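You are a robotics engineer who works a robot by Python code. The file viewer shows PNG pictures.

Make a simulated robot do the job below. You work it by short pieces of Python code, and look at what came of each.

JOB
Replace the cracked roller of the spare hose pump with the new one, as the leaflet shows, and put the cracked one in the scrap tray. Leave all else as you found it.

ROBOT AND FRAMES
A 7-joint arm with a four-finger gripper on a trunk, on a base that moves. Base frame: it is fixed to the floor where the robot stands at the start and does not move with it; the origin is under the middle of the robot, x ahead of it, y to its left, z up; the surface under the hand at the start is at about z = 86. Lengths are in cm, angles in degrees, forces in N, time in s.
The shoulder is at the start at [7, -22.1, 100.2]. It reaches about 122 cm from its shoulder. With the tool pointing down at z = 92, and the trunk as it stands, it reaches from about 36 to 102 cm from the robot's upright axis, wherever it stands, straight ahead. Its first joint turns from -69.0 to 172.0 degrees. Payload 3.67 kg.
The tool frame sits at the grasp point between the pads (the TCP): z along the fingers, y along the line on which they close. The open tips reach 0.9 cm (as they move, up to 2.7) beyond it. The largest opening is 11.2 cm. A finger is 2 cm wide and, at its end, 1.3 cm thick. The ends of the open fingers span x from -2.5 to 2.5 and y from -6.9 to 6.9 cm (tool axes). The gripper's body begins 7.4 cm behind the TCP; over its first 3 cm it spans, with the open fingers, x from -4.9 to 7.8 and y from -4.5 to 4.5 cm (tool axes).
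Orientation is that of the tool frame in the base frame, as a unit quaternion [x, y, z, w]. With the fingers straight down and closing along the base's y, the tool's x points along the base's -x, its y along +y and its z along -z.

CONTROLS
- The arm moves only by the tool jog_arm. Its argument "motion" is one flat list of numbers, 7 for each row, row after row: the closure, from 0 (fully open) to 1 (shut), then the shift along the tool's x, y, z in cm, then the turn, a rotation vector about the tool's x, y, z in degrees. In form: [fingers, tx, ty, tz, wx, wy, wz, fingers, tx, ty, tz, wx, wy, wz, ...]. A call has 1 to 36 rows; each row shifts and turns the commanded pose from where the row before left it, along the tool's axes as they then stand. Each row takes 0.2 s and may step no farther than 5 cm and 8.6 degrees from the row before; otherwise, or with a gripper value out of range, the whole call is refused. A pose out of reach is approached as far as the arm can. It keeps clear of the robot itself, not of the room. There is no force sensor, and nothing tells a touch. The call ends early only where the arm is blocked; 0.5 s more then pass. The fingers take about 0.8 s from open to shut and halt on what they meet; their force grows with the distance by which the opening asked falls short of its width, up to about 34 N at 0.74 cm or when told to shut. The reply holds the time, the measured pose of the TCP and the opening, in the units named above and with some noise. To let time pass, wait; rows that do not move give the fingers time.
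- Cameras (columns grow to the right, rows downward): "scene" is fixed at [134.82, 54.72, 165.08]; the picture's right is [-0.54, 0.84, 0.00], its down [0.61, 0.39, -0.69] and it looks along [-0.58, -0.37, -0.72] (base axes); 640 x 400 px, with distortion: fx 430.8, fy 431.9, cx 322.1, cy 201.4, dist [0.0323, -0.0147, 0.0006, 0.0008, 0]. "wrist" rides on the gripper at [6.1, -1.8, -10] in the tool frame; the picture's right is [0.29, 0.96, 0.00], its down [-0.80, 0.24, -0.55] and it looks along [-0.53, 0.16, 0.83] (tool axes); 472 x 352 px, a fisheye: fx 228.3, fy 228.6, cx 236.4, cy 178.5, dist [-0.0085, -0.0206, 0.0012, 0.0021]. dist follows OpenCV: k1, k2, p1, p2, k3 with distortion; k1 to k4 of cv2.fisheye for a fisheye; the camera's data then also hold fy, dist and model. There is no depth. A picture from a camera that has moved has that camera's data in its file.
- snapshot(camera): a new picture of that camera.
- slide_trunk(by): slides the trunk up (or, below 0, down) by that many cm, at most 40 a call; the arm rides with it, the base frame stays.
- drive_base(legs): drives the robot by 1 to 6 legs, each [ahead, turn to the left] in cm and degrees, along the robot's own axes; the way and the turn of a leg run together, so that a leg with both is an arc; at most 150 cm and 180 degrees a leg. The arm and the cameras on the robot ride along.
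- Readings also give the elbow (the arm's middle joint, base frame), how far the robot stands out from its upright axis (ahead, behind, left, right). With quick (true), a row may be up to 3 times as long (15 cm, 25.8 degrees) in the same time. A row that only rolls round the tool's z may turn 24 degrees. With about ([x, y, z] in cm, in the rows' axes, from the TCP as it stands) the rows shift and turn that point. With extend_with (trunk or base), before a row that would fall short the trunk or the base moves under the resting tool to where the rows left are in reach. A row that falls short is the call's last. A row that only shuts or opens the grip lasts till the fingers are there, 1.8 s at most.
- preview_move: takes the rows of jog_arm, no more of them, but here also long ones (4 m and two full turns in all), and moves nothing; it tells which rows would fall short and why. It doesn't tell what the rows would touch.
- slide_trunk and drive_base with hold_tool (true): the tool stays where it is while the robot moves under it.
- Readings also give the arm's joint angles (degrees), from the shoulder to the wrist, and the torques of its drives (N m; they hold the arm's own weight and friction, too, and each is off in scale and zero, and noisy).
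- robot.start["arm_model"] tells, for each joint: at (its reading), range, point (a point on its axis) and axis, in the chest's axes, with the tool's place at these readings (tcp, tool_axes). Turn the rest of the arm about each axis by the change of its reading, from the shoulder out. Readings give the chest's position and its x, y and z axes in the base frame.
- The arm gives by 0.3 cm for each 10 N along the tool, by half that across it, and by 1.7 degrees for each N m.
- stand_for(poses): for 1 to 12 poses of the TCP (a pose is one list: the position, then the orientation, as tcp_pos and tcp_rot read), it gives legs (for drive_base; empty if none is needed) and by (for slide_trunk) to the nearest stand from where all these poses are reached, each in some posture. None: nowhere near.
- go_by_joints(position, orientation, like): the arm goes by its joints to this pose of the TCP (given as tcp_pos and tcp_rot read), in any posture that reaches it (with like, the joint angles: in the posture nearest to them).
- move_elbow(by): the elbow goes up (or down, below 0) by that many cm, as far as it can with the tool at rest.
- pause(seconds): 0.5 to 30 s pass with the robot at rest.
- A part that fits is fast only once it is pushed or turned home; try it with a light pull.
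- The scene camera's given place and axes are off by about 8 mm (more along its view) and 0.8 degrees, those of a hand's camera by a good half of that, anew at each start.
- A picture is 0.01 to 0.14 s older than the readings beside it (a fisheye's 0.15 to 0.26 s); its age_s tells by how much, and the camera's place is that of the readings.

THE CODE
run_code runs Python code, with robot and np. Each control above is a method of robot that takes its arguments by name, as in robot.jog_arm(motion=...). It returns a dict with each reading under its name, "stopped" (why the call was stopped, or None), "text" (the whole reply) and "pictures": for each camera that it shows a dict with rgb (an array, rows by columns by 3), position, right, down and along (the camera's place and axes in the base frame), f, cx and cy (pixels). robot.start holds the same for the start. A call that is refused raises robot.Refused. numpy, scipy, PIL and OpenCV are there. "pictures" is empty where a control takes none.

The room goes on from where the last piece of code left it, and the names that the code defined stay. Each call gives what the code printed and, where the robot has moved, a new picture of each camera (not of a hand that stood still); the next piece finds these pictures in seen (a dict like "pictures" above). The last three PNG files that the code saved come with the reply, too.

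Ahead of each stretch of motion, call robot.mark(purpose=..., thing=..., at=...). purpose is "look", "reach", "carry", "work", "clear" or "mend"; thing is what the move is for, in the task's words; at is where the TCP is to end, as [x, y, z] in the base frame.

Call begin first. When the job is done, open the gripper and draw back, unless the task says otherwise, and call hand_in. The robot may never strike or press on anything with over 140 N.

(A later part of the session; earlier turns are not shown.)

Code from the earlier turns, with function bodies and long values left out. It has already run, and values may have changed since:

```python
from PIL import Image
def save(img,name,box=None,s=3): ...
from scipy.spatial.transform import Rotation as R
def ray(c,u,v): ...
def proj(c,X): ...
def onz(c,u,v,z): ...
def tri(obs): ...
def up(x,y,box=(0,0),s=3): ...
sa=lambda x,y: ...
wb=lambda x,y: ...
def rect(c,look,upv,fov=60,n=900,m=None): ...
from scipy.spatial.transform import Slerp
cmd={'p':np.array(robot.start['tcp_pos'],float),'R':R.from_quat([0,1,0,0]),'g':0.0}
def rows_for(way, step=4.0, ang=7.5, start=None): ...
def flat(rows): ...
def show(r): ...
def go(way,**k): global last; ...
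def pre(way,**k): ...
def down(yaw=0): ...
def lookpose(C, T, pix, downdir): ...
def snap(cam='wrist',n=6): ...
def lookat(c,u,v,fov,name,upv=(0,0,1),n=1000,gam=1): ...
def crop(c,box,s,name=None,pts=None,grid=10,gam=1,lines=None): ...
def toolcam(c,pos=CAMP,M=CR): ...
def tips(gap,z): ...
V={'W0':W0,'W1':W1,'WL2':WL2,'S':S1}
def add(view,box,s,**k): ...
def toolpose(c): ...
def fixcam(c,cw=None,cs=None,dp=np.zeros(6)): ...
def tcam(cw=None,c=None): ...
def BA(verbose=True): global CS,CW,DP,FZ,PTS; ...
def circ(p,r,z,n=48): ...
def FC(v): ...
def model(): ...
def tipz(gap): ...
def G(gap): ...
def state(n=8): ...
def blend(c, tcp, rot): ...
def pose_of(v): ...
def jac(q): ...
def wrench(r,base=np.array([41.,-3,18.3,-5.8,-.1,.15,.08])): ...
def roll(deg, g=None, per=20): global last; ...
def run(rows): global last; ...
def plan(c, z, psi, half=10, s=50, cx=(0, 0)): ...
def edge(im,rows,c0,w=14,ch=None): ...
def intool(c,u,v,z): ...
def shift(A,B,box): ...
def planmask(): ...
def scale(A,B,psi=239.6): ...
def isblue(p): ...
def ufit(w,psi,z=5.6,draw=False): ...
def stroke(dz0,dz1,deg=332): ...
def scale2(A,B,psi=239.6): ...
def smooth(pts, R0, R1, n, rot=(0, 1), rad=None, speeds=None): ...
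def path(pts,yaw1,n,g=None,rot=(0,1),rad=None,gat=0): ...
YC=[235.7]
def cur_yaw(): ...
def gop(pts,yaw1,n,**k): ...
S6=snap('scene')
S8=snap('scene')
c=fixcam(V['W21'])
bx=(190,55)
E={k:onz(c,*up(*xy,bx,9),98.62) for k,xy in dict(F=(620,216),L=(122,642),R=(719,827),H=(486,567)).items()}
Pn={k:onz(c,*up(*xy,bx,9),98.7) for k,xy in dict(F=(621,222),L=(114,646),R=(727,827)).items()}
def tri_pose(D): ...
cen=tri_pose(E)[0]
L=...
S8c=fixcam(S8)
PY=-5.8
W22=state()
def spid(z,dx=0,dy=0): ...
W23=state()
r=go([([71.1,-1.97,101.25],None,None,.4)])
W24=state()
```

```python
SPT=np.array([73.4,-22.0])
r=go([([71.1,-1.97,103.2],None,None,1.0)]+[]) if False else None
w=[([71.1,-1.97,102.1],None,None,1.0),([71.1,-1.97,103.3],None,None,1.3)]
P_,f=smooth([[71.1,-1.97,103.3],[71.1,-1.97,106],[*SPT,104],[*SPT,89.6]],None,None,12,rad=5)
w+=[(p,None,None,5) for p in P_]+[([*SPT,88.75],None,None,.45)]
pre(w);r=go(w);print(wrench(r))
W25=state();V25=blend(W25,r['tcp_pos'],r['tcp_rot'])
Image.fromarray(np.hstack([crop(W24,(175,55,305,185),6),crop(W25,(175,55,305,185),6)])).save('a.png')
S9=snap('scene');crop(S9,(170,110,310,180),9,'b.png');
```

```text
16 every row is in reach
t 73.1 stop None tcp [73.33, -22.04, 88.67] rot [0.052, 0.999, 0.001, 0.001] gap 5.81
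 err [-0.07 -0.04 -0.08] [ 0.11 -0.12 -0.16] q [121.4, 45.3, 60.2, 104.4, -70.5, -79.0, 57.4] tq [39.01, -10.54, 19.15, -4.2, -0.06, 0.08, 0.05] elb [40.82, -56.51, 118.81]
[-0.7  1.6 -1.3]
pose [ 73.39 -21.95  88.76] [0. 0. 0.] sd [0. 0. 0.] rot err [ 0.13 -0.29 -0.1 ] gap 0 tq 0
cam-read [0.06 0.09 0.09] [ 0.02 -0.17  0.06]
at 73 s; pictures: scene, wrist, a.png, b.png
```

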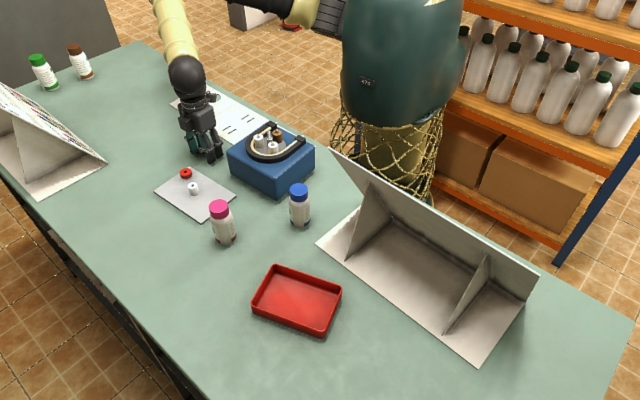

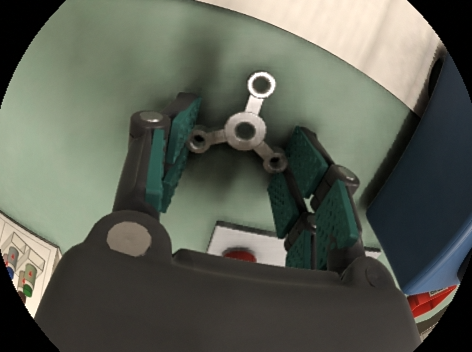

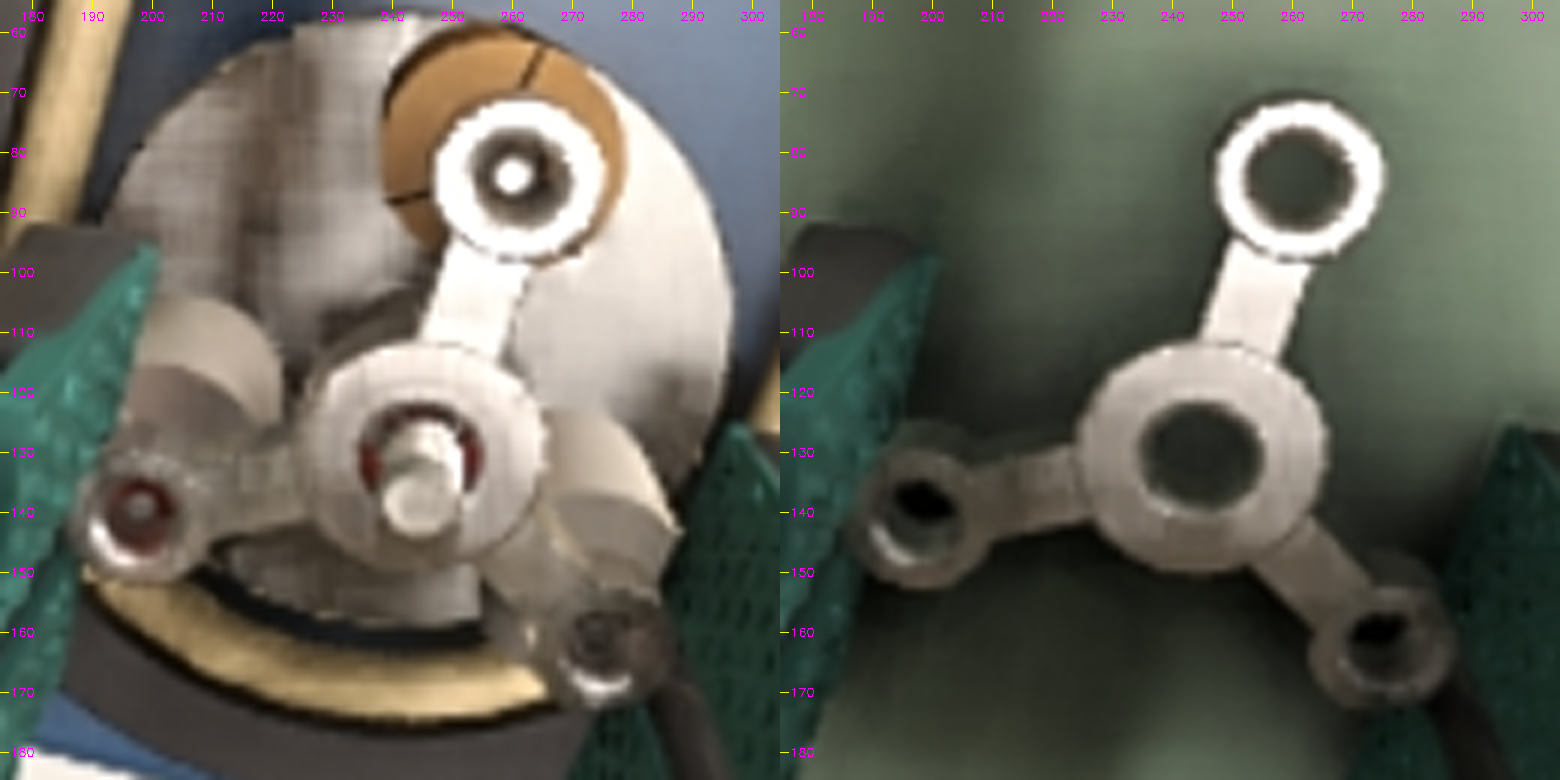

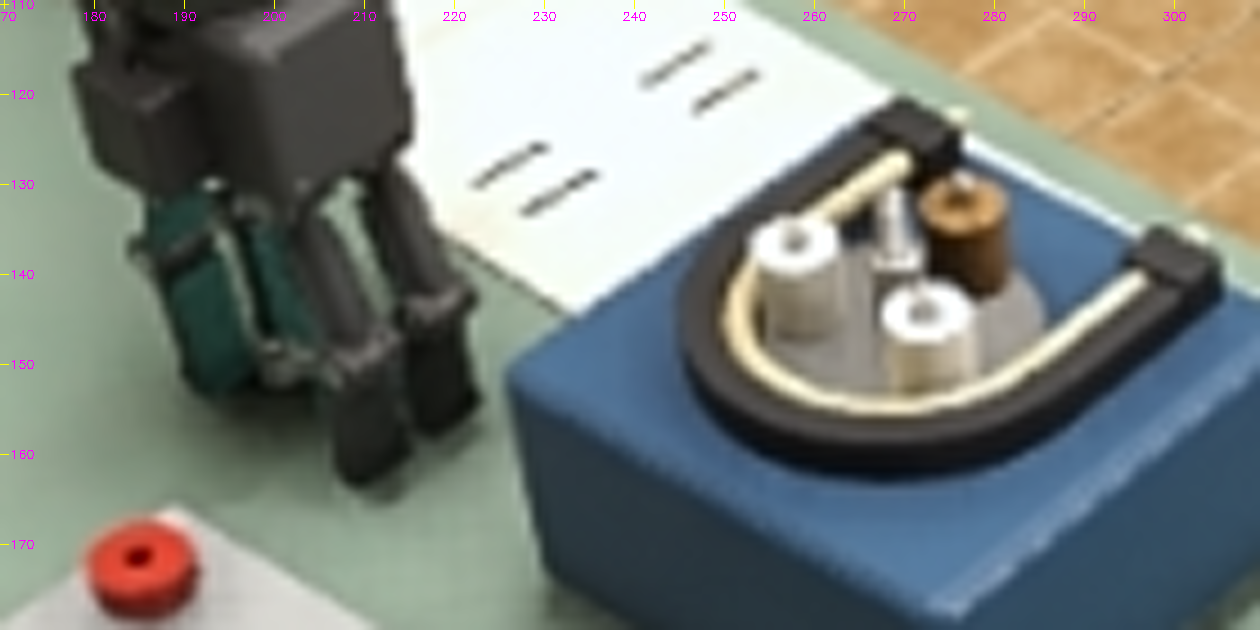

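```python
robot.mark(purpose='clear',thing='retainer',at=[*SPT,88.75])
r=go([(cmd['p'],None,G(7.0))])
W26=state();V26=blend(W26,r['tcp_pos'],r['tcp_rot'])
Image.fromarray(np.hstack([crop(W25,(175,55,305,185),6),crop(W26,(175,55,305,185),6)])).save('a.png')
RB=np.array([66.83,-1.49])
robot.mark(purpose='reach',thing='cracked roller',at=[*RB,99.2])
r=gop([[*SPT,105],[RB[0]+.1,RB[1],107],[RB[0]+.1,RB[1],103.3]],PY,13,rad=5,g=G(3.6),gat=4)
W27=state();V['W27']=blend(W27,r['tcp_pos'],r['tcp_rot'])
crop(W27,(185,95,295,215),9,'b.png');
```

```text
t 73.7 stop None tcp [73.32, -22.04, 88.7] rot [0.052, 0.999, 0.001, 0.001] gap 6.94
 err [-0.08 -0.04 -0.05] [ 0.11 -0.12 -0.16] q [121.4, 45.3, 60.2, 104.4, -70.5, -79.0, 57.4] tq [38.61, -10.79, 18.91, -4.29, -0.18, 0.14, 0.12] elb [40.82, -56.51, 118.81]
pose [ 73.39 -21.95  88.8 ] [0. 0. 0.] sd [0. 0. 0.] rot err [ 0.14 -0.32 -0.09] gap 0 tq 0
cam-read [0.07 0.09 0.1 ] [ 0.03 -0.2   0.06]
rows 13 max step 3.96 0.0
t 76.8 stop None tcp [66.72, -1.46, 103.29] rot [0.052, 0.999, 0.002, 0.002] gap 3.67
 err [-0.21  0.03 -0.01] [ 0.22 -0.24 -0.16] q [130.0, 28.4, 68.3, 103.0, -56.4, -82.6, 71.6] tq [37.89, -2.85, 16.95, -6.43, -0.29, 0.22, 0.08] elb [44.05, -43.88, 129.85]
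pose [ 66.79  -1.49 103.42] [0. 0. 0.] sd [0. 0. 0.] rot err [ 0.24 -0.34 -0.19] gap 0 tq 0
cam-read [ 0.07 -0.03  0.13] [ 0.03 -0.1  -0.03]
at 77 s; pictures: scene, wrist, a.png, b.png
```

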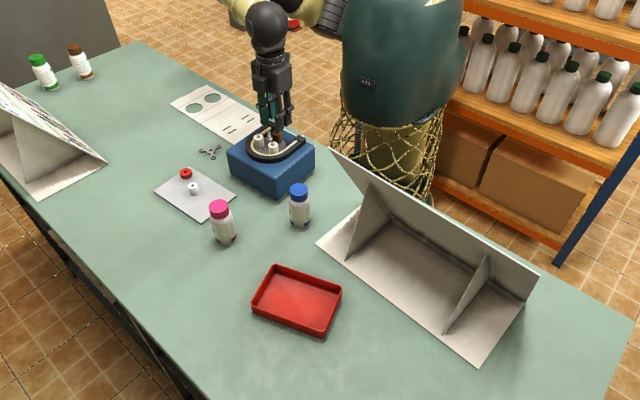

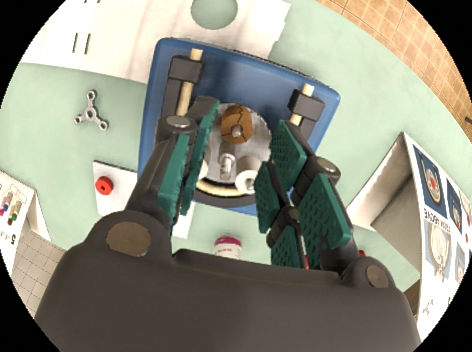

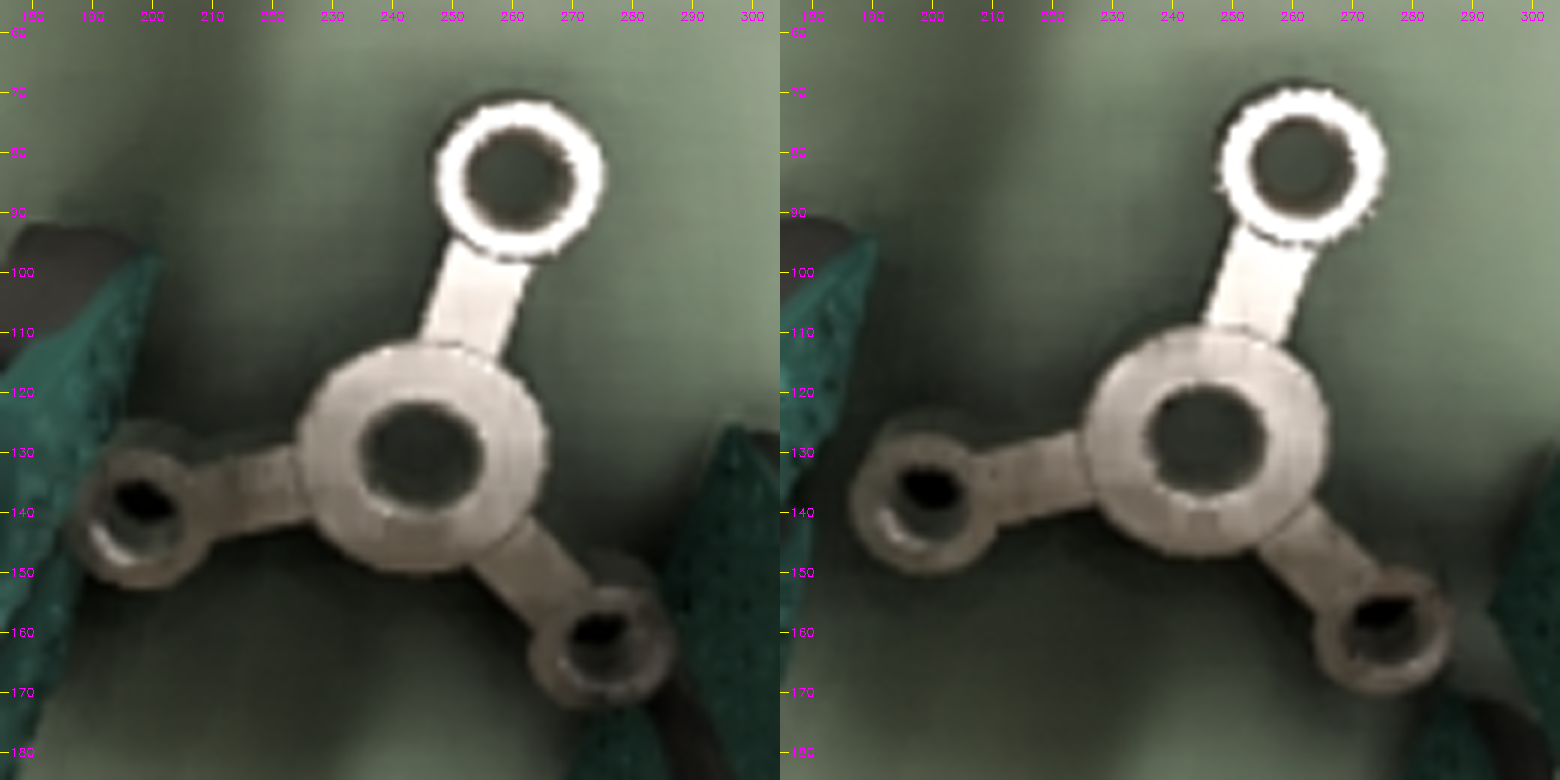

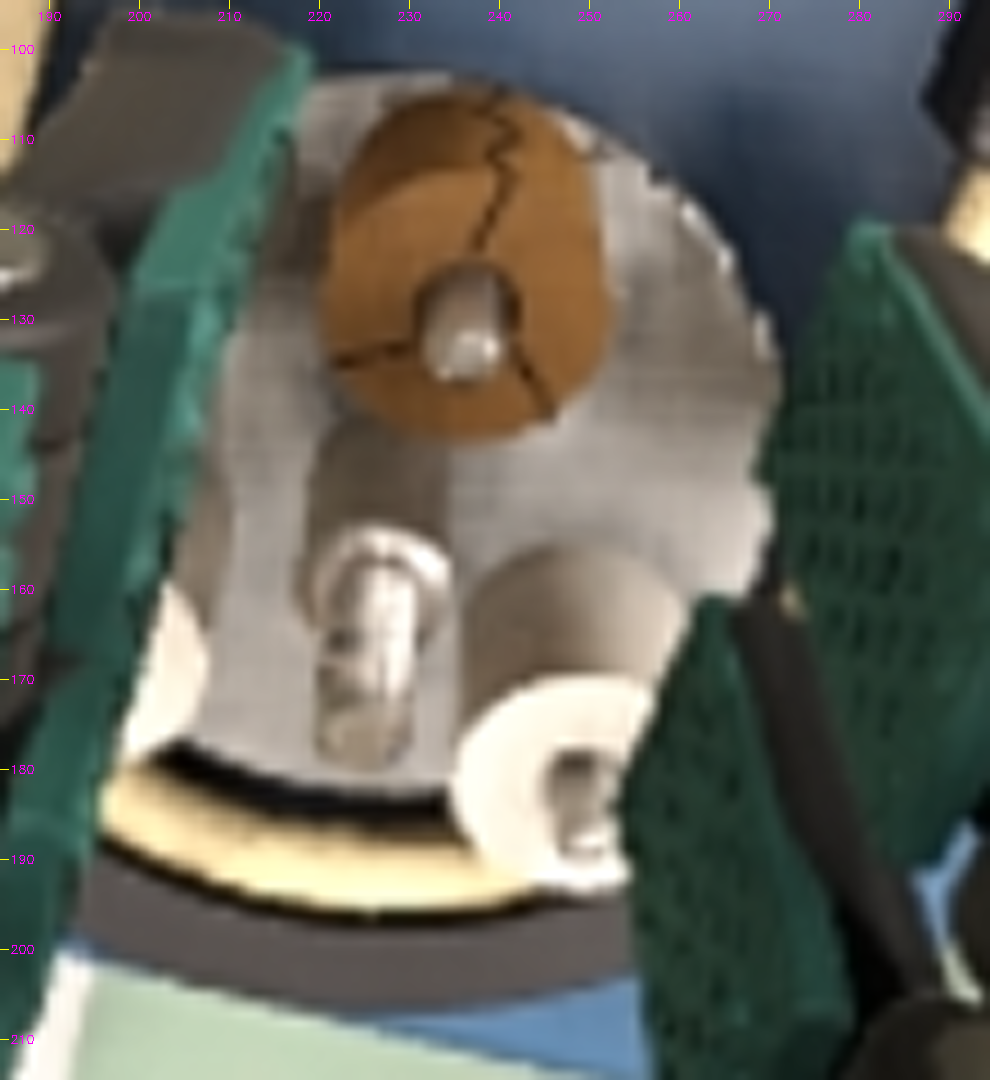

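```python
c=fixcam(V['W27']);bx=(185,95)
print('pin',onz(c,*up(463,345,bx,9),98.7),'roller',onz(c,*up(467,305,bx,9),97.85),'shaft',onz(c,*up(362,742,bx,9),100.1))
r=go([([66.98,-1.51,99.2],None,None,1.4)])
W28=state();V['W28']=blend(W28,r['tcp_pos'],r['tcp_rot'])
crop(W28,(185,105,295,225),9,'a.png',lines=[proj(tcam(),l) for l in (circ([0,0],1.2,1.4),circ([0,0],.42,1.4),circ([0,0],.2,.55))]);
```

```text
pin [66.74199413 -1.56071714 98.7       ] roller [66.73568692 -1.52888648 97.85      ] shaft [ 69.60051329  -1.80705678 100.1       ]
t 77.9 stop None tcp [66.72, -1.53, 99.21] rot [0.052, 0.999, 0.002, 0.002] gap 3.67
 err [-0.26 -0.02  0.01] [ 0.22 -0.24 -0.16] q [127.6, 28.6, 67.3, 105.1, -59.1, -79.9, 73.0] tq [38.73, -2.01, 17.2, -6.25, -0.2, 0.24, 0.15] elb [45.41, -44.25, 127.94]
pose [66.88 -1.59 99.2 ] [0. 0. 0.] sd [0. 0. 0.] rot err [ 0.15 -0.34 -0.12] gap 0 tq 0
cam-read [ 0.16 -0.06 -0.01] [-0.07 -0.1   0.04]
at 78 s; pictures: scene, wrist, a.png
```

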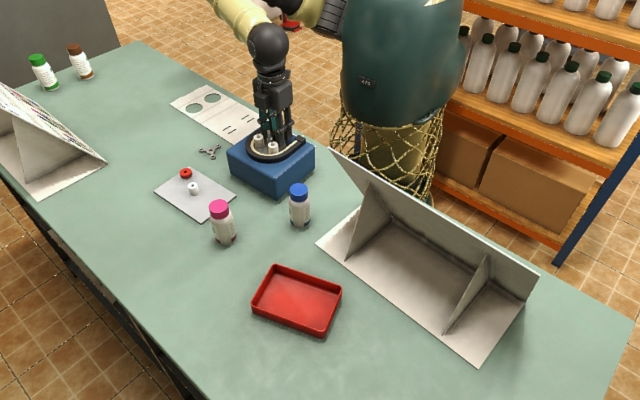

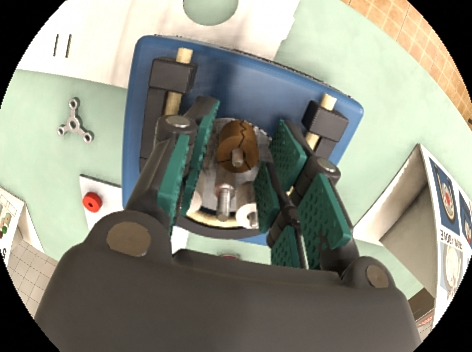

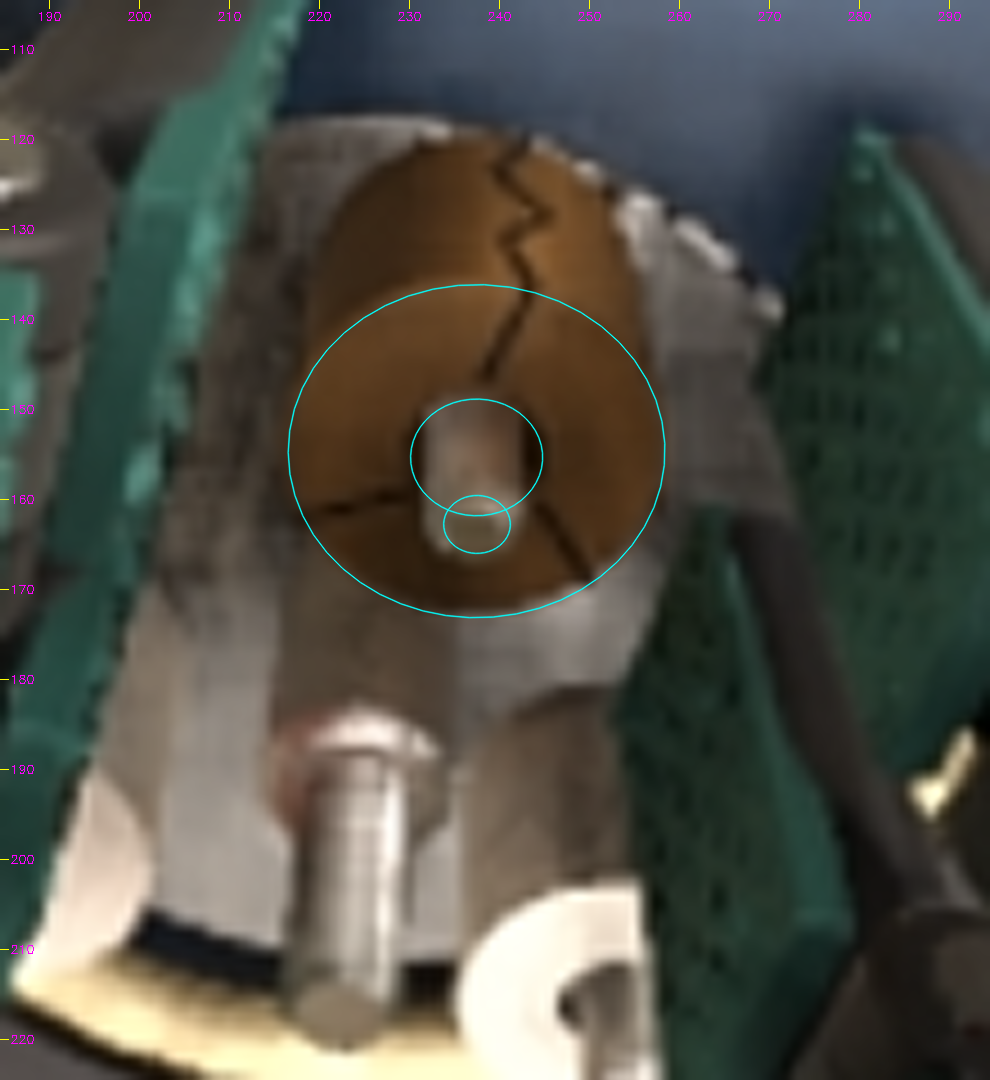

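```python
r=go([(cmd['p'],None,G(1.7))])
W29=state();V['W29']=blend(W29,r['tcp_pos'],r['tcp_rot']);RO_CMD=cmd['p'].copy()
robot.mark(purpose='carry',thing='cracked roller',at=[96.5,23.5,91])
r=go([([66.95,-1.51,99.7],None,None,.5)]);print(wrench(r))
W30=state()
Image.fromarray(np.hstack([crop(W29,(185,105,295,225),7),crop(W30,(185,105,295,225),7)])).save('a.png')
Sc=fixcam(snap('scene'))
crop(Sc,(240,250,360,350),8,'b.png')
crop(Sc,(300,135,560,380),4,'c.png',grid=20);
```

```text
t 78.6 stop None tcp [66.7, -1.53, 99.18] rot [0.051, 0.999, 0.002, 0.002] gap 2.09
 err [-0.28 -0.02 -0.02] [ 0.22 -0.24 -0.04] q [127.6, 28.6, 67.3, 105.1, -59.1, -79.8, 73.0] tq [37.75, -2.44, 17.58, -5.95, -0.22, 0.23, 0.04] elb [45.41, -44.25, 127.94]
pose [66.85 -1.59 99.16] [0. 0. 0.] sd [0. 0. 0.] rot err [ 0.13 -0.34 -0.11] gap 0 tq 0
cam-read [ 0.15 -0.06 -0.02] [-0.08 -0.1  -0.07]
t 79.5 stop None tcp [66.76, -1.59, 99.76] rot [0.052, 0.999, 0.002, 0.001] gap 2.09
 err [-0.19 -0.08  0.06] [ 0.22 -0.13 -0.16] q [127.9, 28.6, 67.3, 104.9, -58.7, -80.1, 72.8] tq [38.44, -3.4, 17.73, -6.35, -0.06, 0.24, 0.08] elb [45.25, -43.91, 127.85]
[ 0.5  0.4 -1.9]
pose [66.79 -1.38 99.66] [0. 0. 0.] sd [0. 0. 0.] rot err [ 0.33 -0.32 -0.16] gap 0 tq 0
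at 79 s; pictures: scene, wrist, a.png, b.png, c.png
```

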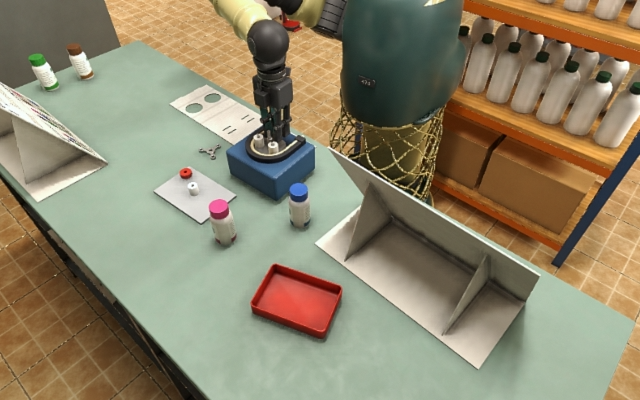

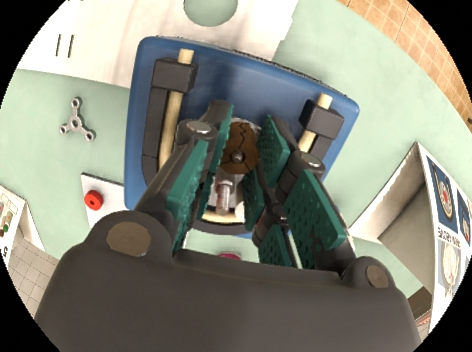

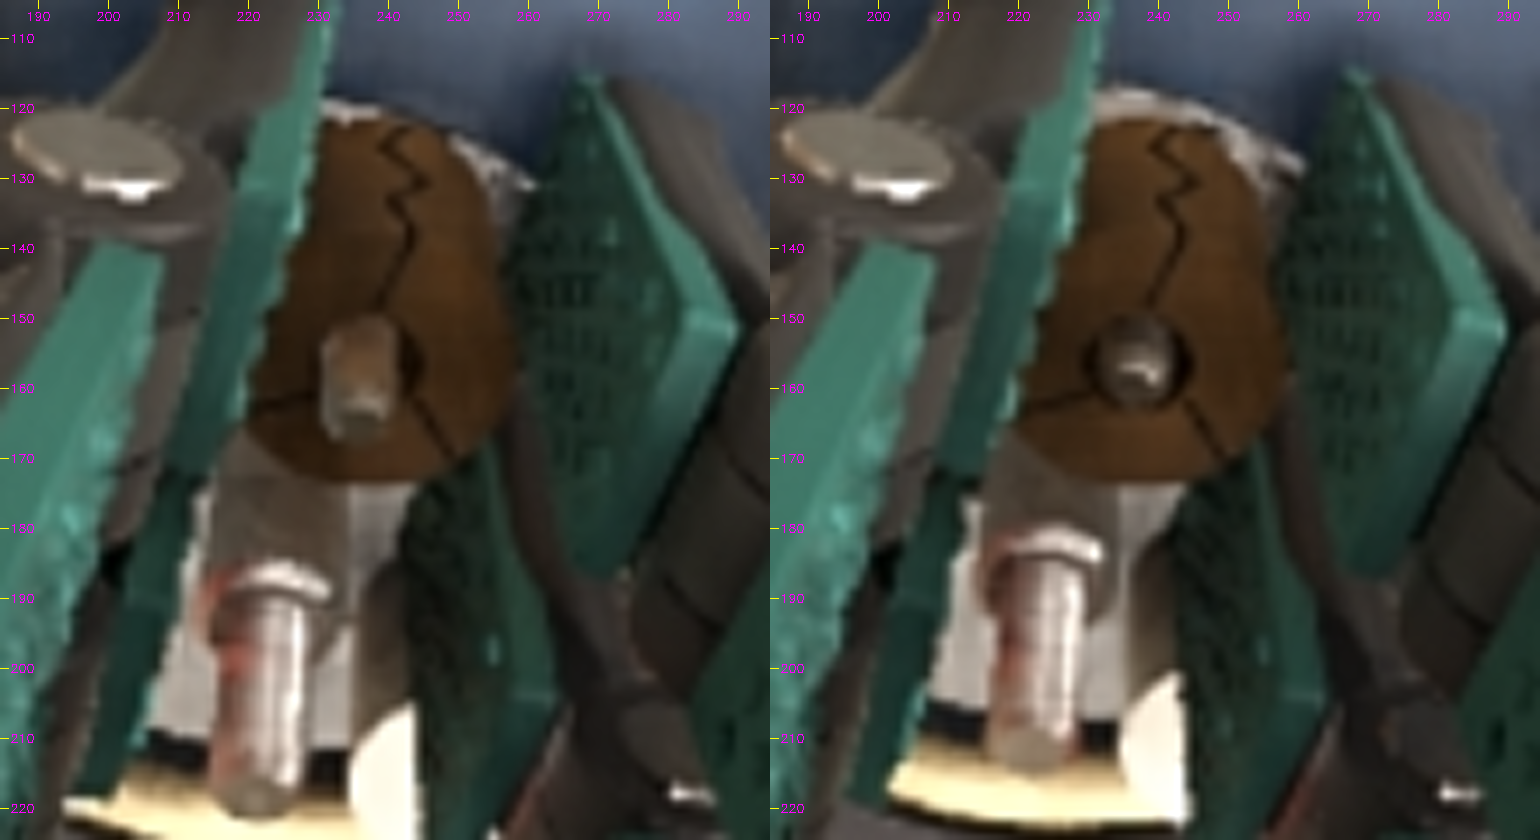

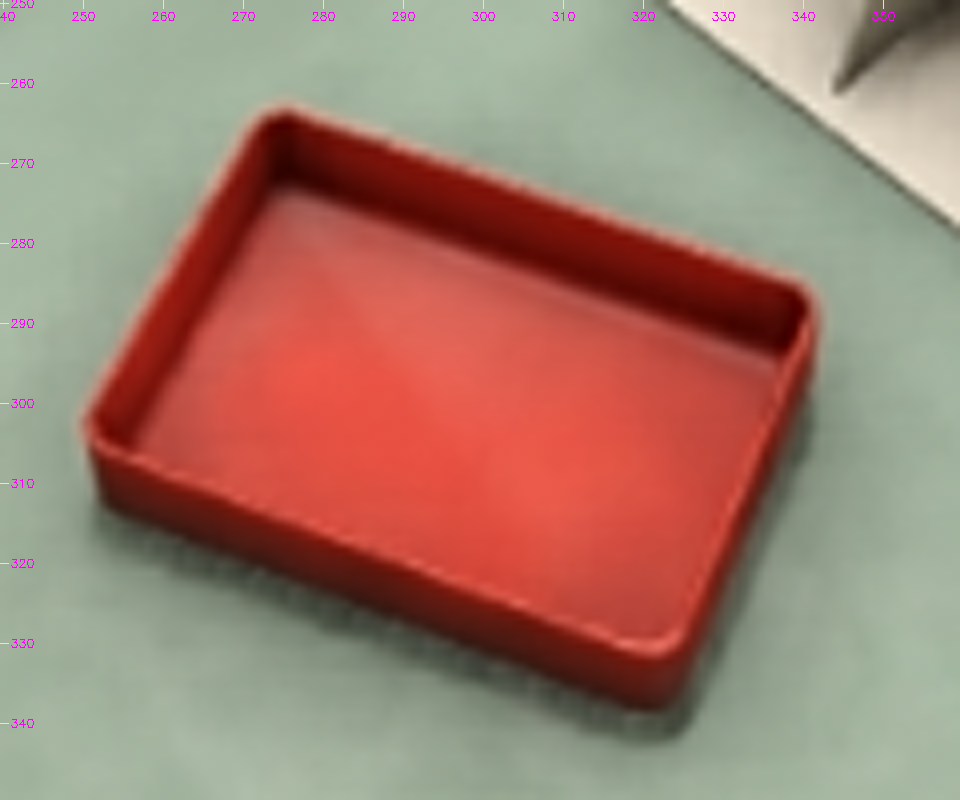

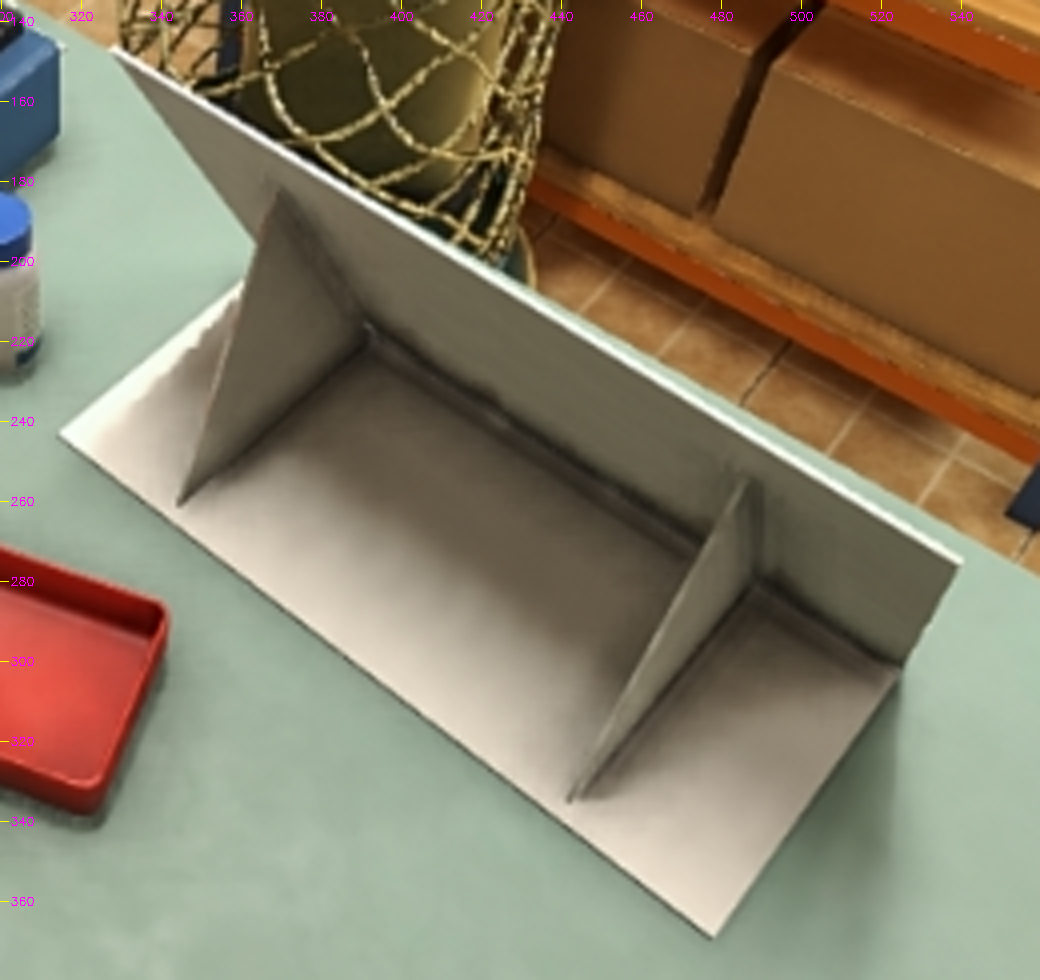

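```python
bx=(240,250)
for z in (88.5,89,89.5): print(z,[onz(Sc,*up(x,y,bx,8),z).round(1).tolist() for x,y in((268,100),(826,290),(672,668),(75,432))])
print('bottom',[onz(Sc,*up(x,y,bx,8),86).round(1).tolist() for x,y in((665,722),(92,505))],onz(Sc,*up(280,185,bx,8),86.3).round(1))
print('leaflet top',tri([(Sc,*up(113,47,(300,135),4)),(FC('WL2'),173,229)]))
T=np.array([97.3,23.5,90.5])
for yaw,tilt in((10,0),(10,10),(20,15),(20,25)):
    Rr=down(yaw)*R.from_euler('y',-tilt,degrees=True)
    print(yaw,tilt,Rr.apply([0,0,1]).round(2));pre([([66.95,-1.51,107],None,None),([96,14,106],Rr,None),(T,None,None)])
print(robot.stand_for(poses=[[*T,*down(10).as_quat()]])['text'])
```

```text
88.5 [[94.3, 16.8, 88.5], [91.4, 32.5, 88.5], [102.3, 34.6, 88.5], [104.9, 18.8, 88.5]]
89 [[94.5, 17.1, 89.0], [91.6, 32.7, 89.0], [102.5, 34.8, 89.0], [105.1, 19.0, 89.0]]
89.5 [[94.8, 17.3, 89.5], [91.9, 32.8, 89.5], [102.7, 34.9, 89.5], [105.3, 19.2, 89.5]]
bottom [[102.4, 34.6, 86.0], [105.3, 19.3, 86.0]] [95.2 17.7 86.3]
leaflet top (array([ 79.68,  21.25, 112.33]), [array([-0.2, -0.3]), array([ 0.4, -0.3])])
10 0 [ 0.  0. -1.]
16 would fall short: row 14, 15, 16 (row 14: the arm is stretched; short by 2.5 cm and 0.0 degrees; no clear posture reaches the last pose from here; it does with the base 10.0 cm ahead and 0.0 to the left; it does with the tool turned by [25.0, -17.0, 0.0] degrees about the base axes; with extend_with the robot looks for a place from which the rows are in reach)
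10 10 [ 0.17  0.03 -0.98]
16 every row is in reach
20 15 [ 0.24  0.09 -0.97]
16 every row is in reach
20 25 [ 0.4   0.14 -0.91]
16 every row is in reach
legs: [[0.0, 18.4], [23.72, 0.0], [0.0, -18.4]]
by: 0.0
at 79 s; pictures: scene, wrist
```

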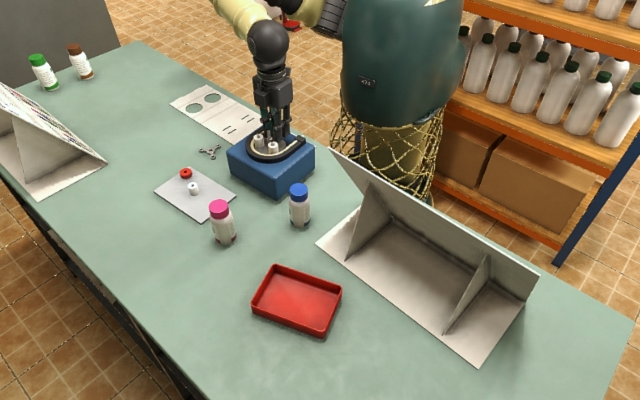

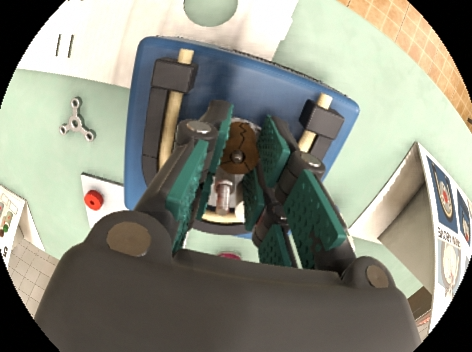

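```python
def pathR(pts,R1,n,g=None,rot=(0,1),rad=None,gat=0,p0=None,Rs=None):
    Rs=cmd['R'] if Rs is None else Rs
    P_,f=smooth([cmd['p'] if p0 is None else p0]+list(pts),None,None,n,rot,rad);sl=Slerp([0,1],R.concatenate([Rs,R1]))
    return [(p,sl(k),(g if i>=gat else None),5) for i,(p,k) in enumerate(zip(P_,f))]
d=np.array([.12,.32,-.94]);d/=np.linalg.norm(d);ax=np.cross([0,0,-1],d)
RT=R.from_rotvec(ax/np.linalg.norm(ax)*np.arccos(-d[2]))*down(8)
T=np.array([97.8,22.6,90.5])
w=[([66.93,-1.51,103.6],None,None,1.3)]+pathR([[66.93,-1.51,108],[93,4,107],[97.6,21.5,101],T+[0,0,1]],RT,20,rot=(.15,.75),rad=7,p0=[66.93,-1.51,103.6])+[(T,None,None,.5)]
pre(w);robot.mark(purpose='carry',thing='cracked roller',at=T.tolist())
r=go(w)
W31=state();S10=snap('scene');crop(S10,(230,200,370,350),6,'a.png');
```

```text
26 every row is in reach
t 85.2 stop None tcp [97.74, 22.68, 90.59] rot [-0.07, 0.983, 0.154, 0.073] gap 2.09
 err [-0.06  0.08  0.09] [-0.44 -0.15  0.09] q [102.7, -4.4, 74.5, 40.5, -60.4, -71.6, 33.4] tq [54.28, 4.89, 13.17, -4.97, 0.1, 0.74, 0.08] elb [57.52, -14.71, 110.92]
pose [97.67 22.67 90.64] [0. 0. 0.] sd [0. 0. 0.] rot err [-0.12 -0.25  0.11] gap 0 tq 0
at 85 s; pictures: scene, wrist, a.png
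```

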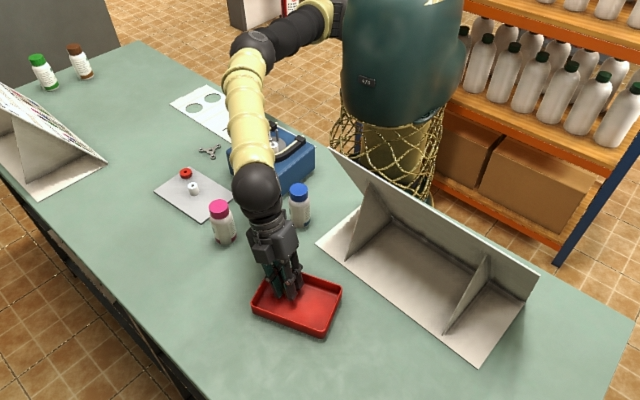

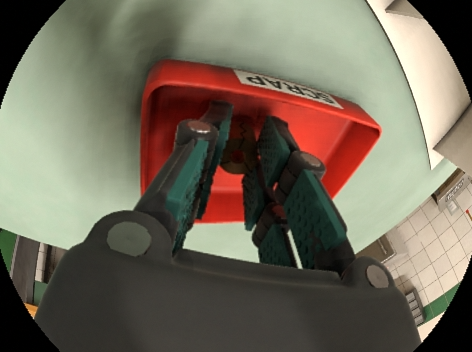

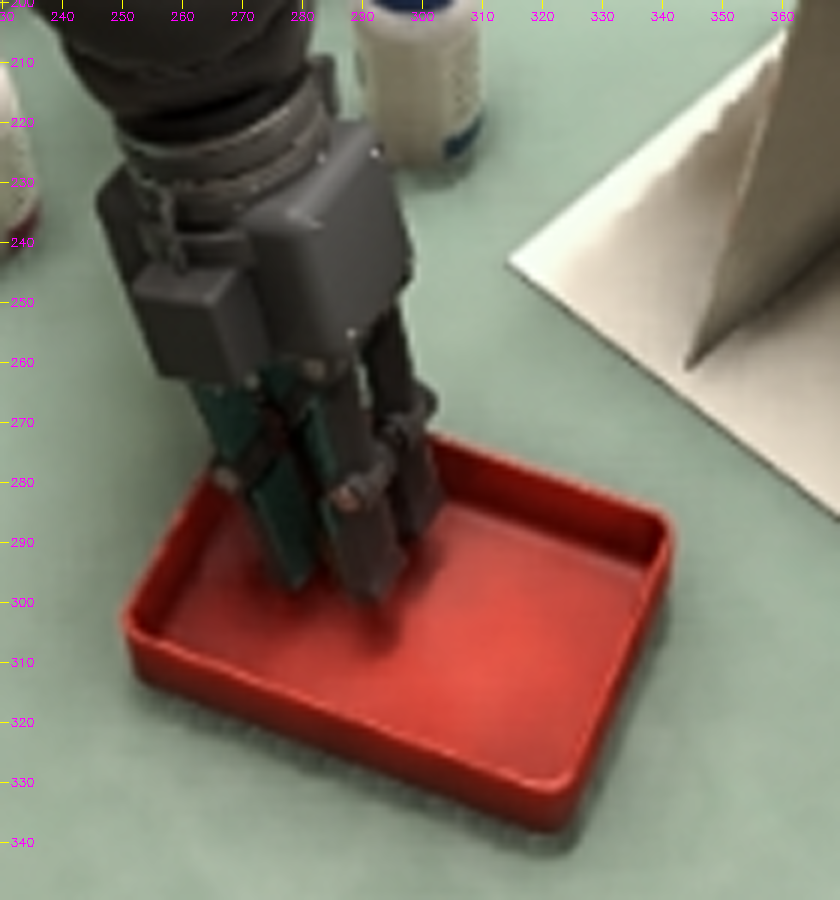

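```python
robot.mark(purpose='clear',thing='cracked roller',at=T.tolist())
r=go([(cmd['p'],None,G(4.0))])
NR=np.array([86.62,-13.83])
robot.mark(purpose='reach',thing='new roller',at=[*NR,90.5])
w=pathR([[97.0,20.5,104],[91,0,105],[NR[0]+.15,NR[1],102],[NR[0]+.15,NR[1],94.2]],down(PY),20,rot=(.2,.8),rad=6,g=G(3.7),gat=8)
pre(w);r=go(w);YC[0]=PY
W32=state();V['W32']=blend(W32,r['tcp_pos'],r['tcp_rot'])
crop(W32,(185,85,295,195),9,'b.png',gam=2)
S11=snap('scene');crop(S11,(140,120,370,350),4,'a.png',grid=20);
```

```text
t 85.7 stop None tcp [97.76, 22.67, 90.58] rot [-0.069, 0.982, 0.158, 0.071] gap 4.0
 err [-0.04  0.07  0.08] [0.02 0.12 0.06] q [102.5, -4.3, 74.8, 40.3, -60.2, -71.6, 33.2] tq [53.92, 4.49, 13.32, -3.94, 0.09, 0.84, 0.07] elb [57.74, -14.82, 110.83]
20 every row is in reach
t 90.2 stop None tcp [86.61, -13.9, 94.22] rot [0.051, 0.999, 0.002, 0.0] gap 3.73
 err [-0.16 -0.07  0.02] [ 0.23 -0.01 -0.04] q [117.6, 28.8, 63.4, 79.4, -64.0, -83.0, 49.1] tq [47.02, -4.63, 17.76, -4.94, -0.24, 0.22, 0.07] elb [49.48, -44.25, 120.36]
pose [ 86.76 -13.98  94.11] [0. 0. 0.] sd [0. 0. 0.] rot err [ 0.41 -0.2   0.07] gap 0 tq 0
cam-read [ 0.15 -0.08 -0.11] [ 0.18 -0.18  0.11]
at 90 s; pictures: scene, wrist, b.png, a.png
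```

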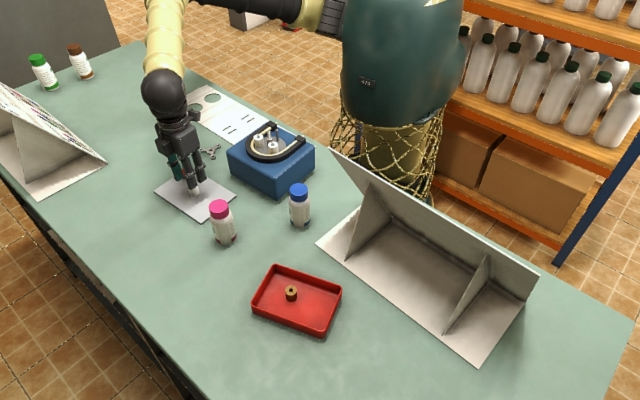

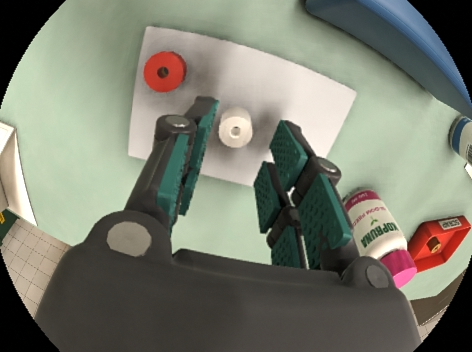

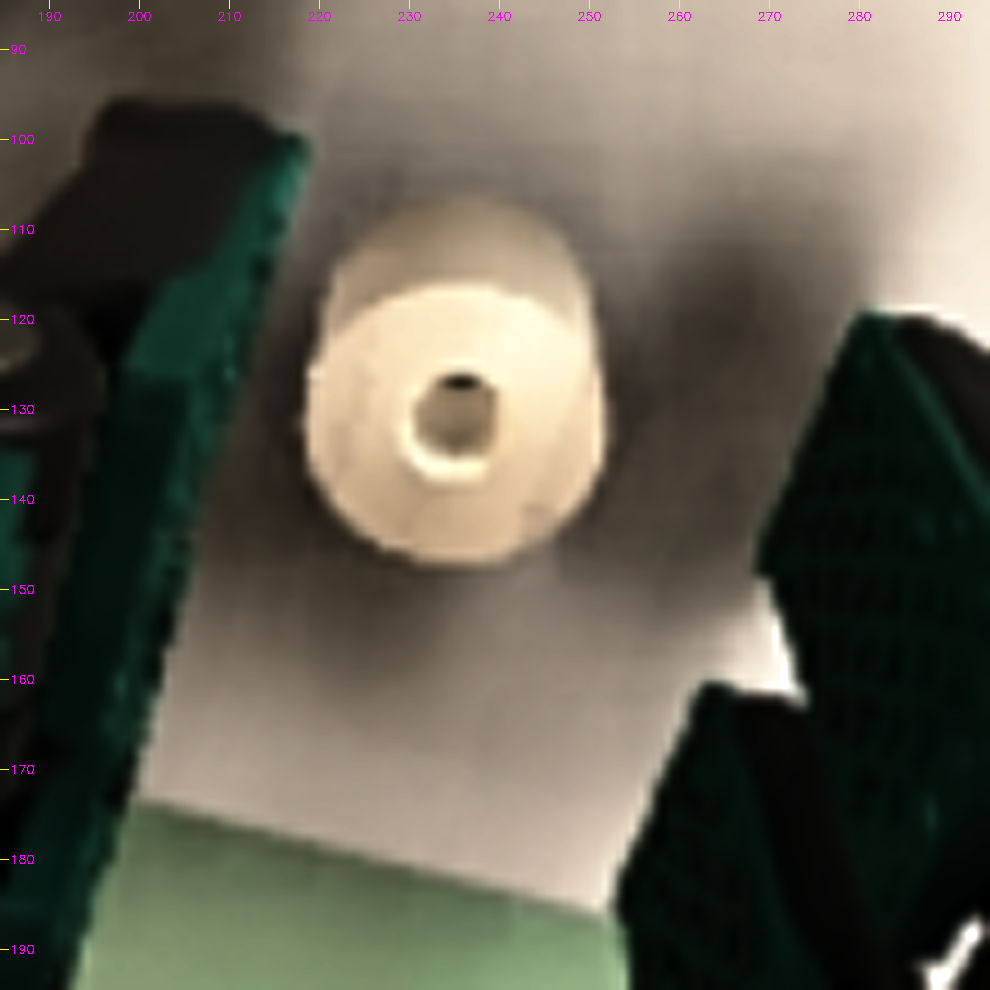

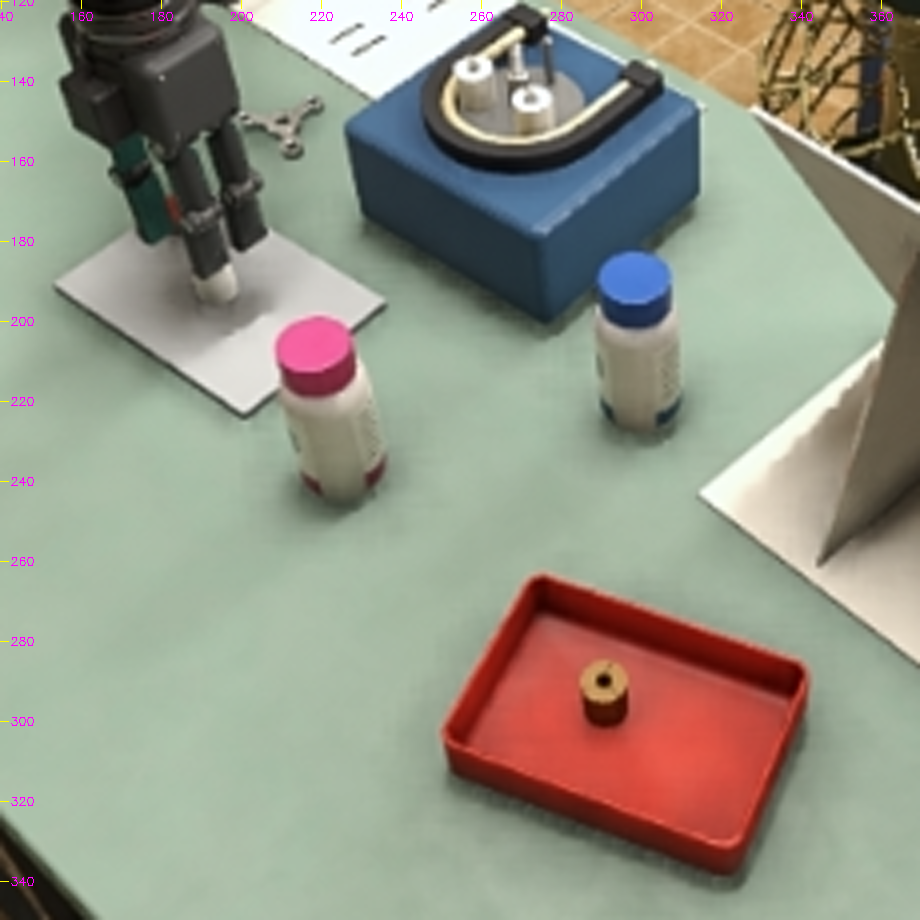

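```python
c=fixcam(V['W32']);bx=(185,85)
X=onz(c,*up(456,424,bx,9),89.15);print(X,tri([(c,*up(456,424,bx,9)),(fixcam(S8),*up(477,354,(145,150),10)),(FC('W0'),*up(562,916,(40,5),4))]))
p,Rt=toolpose(V['W32']);print(p,Rt.inv().apply(X-p))
tgt=cmd['p'][:2]+(X[:2]-p[:2]);print(tgt)
r=go([([*tgt,90.5],None,None,1.3)])
W33=state();V['W33']=blend(W33,r['tcp_pos'],r['tcp_rot'])
crop(W33,(185,105,295,225),9,'a.png',lines=[proj(tcam(),l) for l in (circ([0,0],1.2,1.35),circ([0,0],.5,1.35),circ([0,0],1.2,3.95))]);
```

```text
[ 86.7199939  -14.05807949  89.15      ] (array([ 86.62, -13.94,  89.13]), [array([ 1.9, -1. ]), array([-0.5,  0. ]), array([-0.2,  0. ])])
[ 86.68660694 -13.93836436  94.16500917] [-0.03909925 -0.14441312  5.01431744]
[ 86.80338696 -13.94971513]
t 91.3 stop None tcp [86.66, -13.86, 90.62] rot [0.05, 0.999, 0.002, 0.001] gap 3.73
 err [-0.14  0.09  0.12] [ 0.22 -0.13  0.07] q [115.7, 29.1, 62.6, 80.5, -65.3, -80.5, 49.7] tq [46.59, -3.54, 17.79, -4.98, -0.28, 0.16, 0.03] elb [49.93, -44.66, 119.12]
pose [ 86.79 -13.9   90.69] [0. 0. 0.] sd [0. 0. 0.] rot err [ 0.41 -0.19  0.09] gap 0 tq 0
cam-read [ 0.13 -0.04  0.07] [ 0.18 -0.07  0.02]
at 91 s; pictures: scene, wrist, a.png
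```

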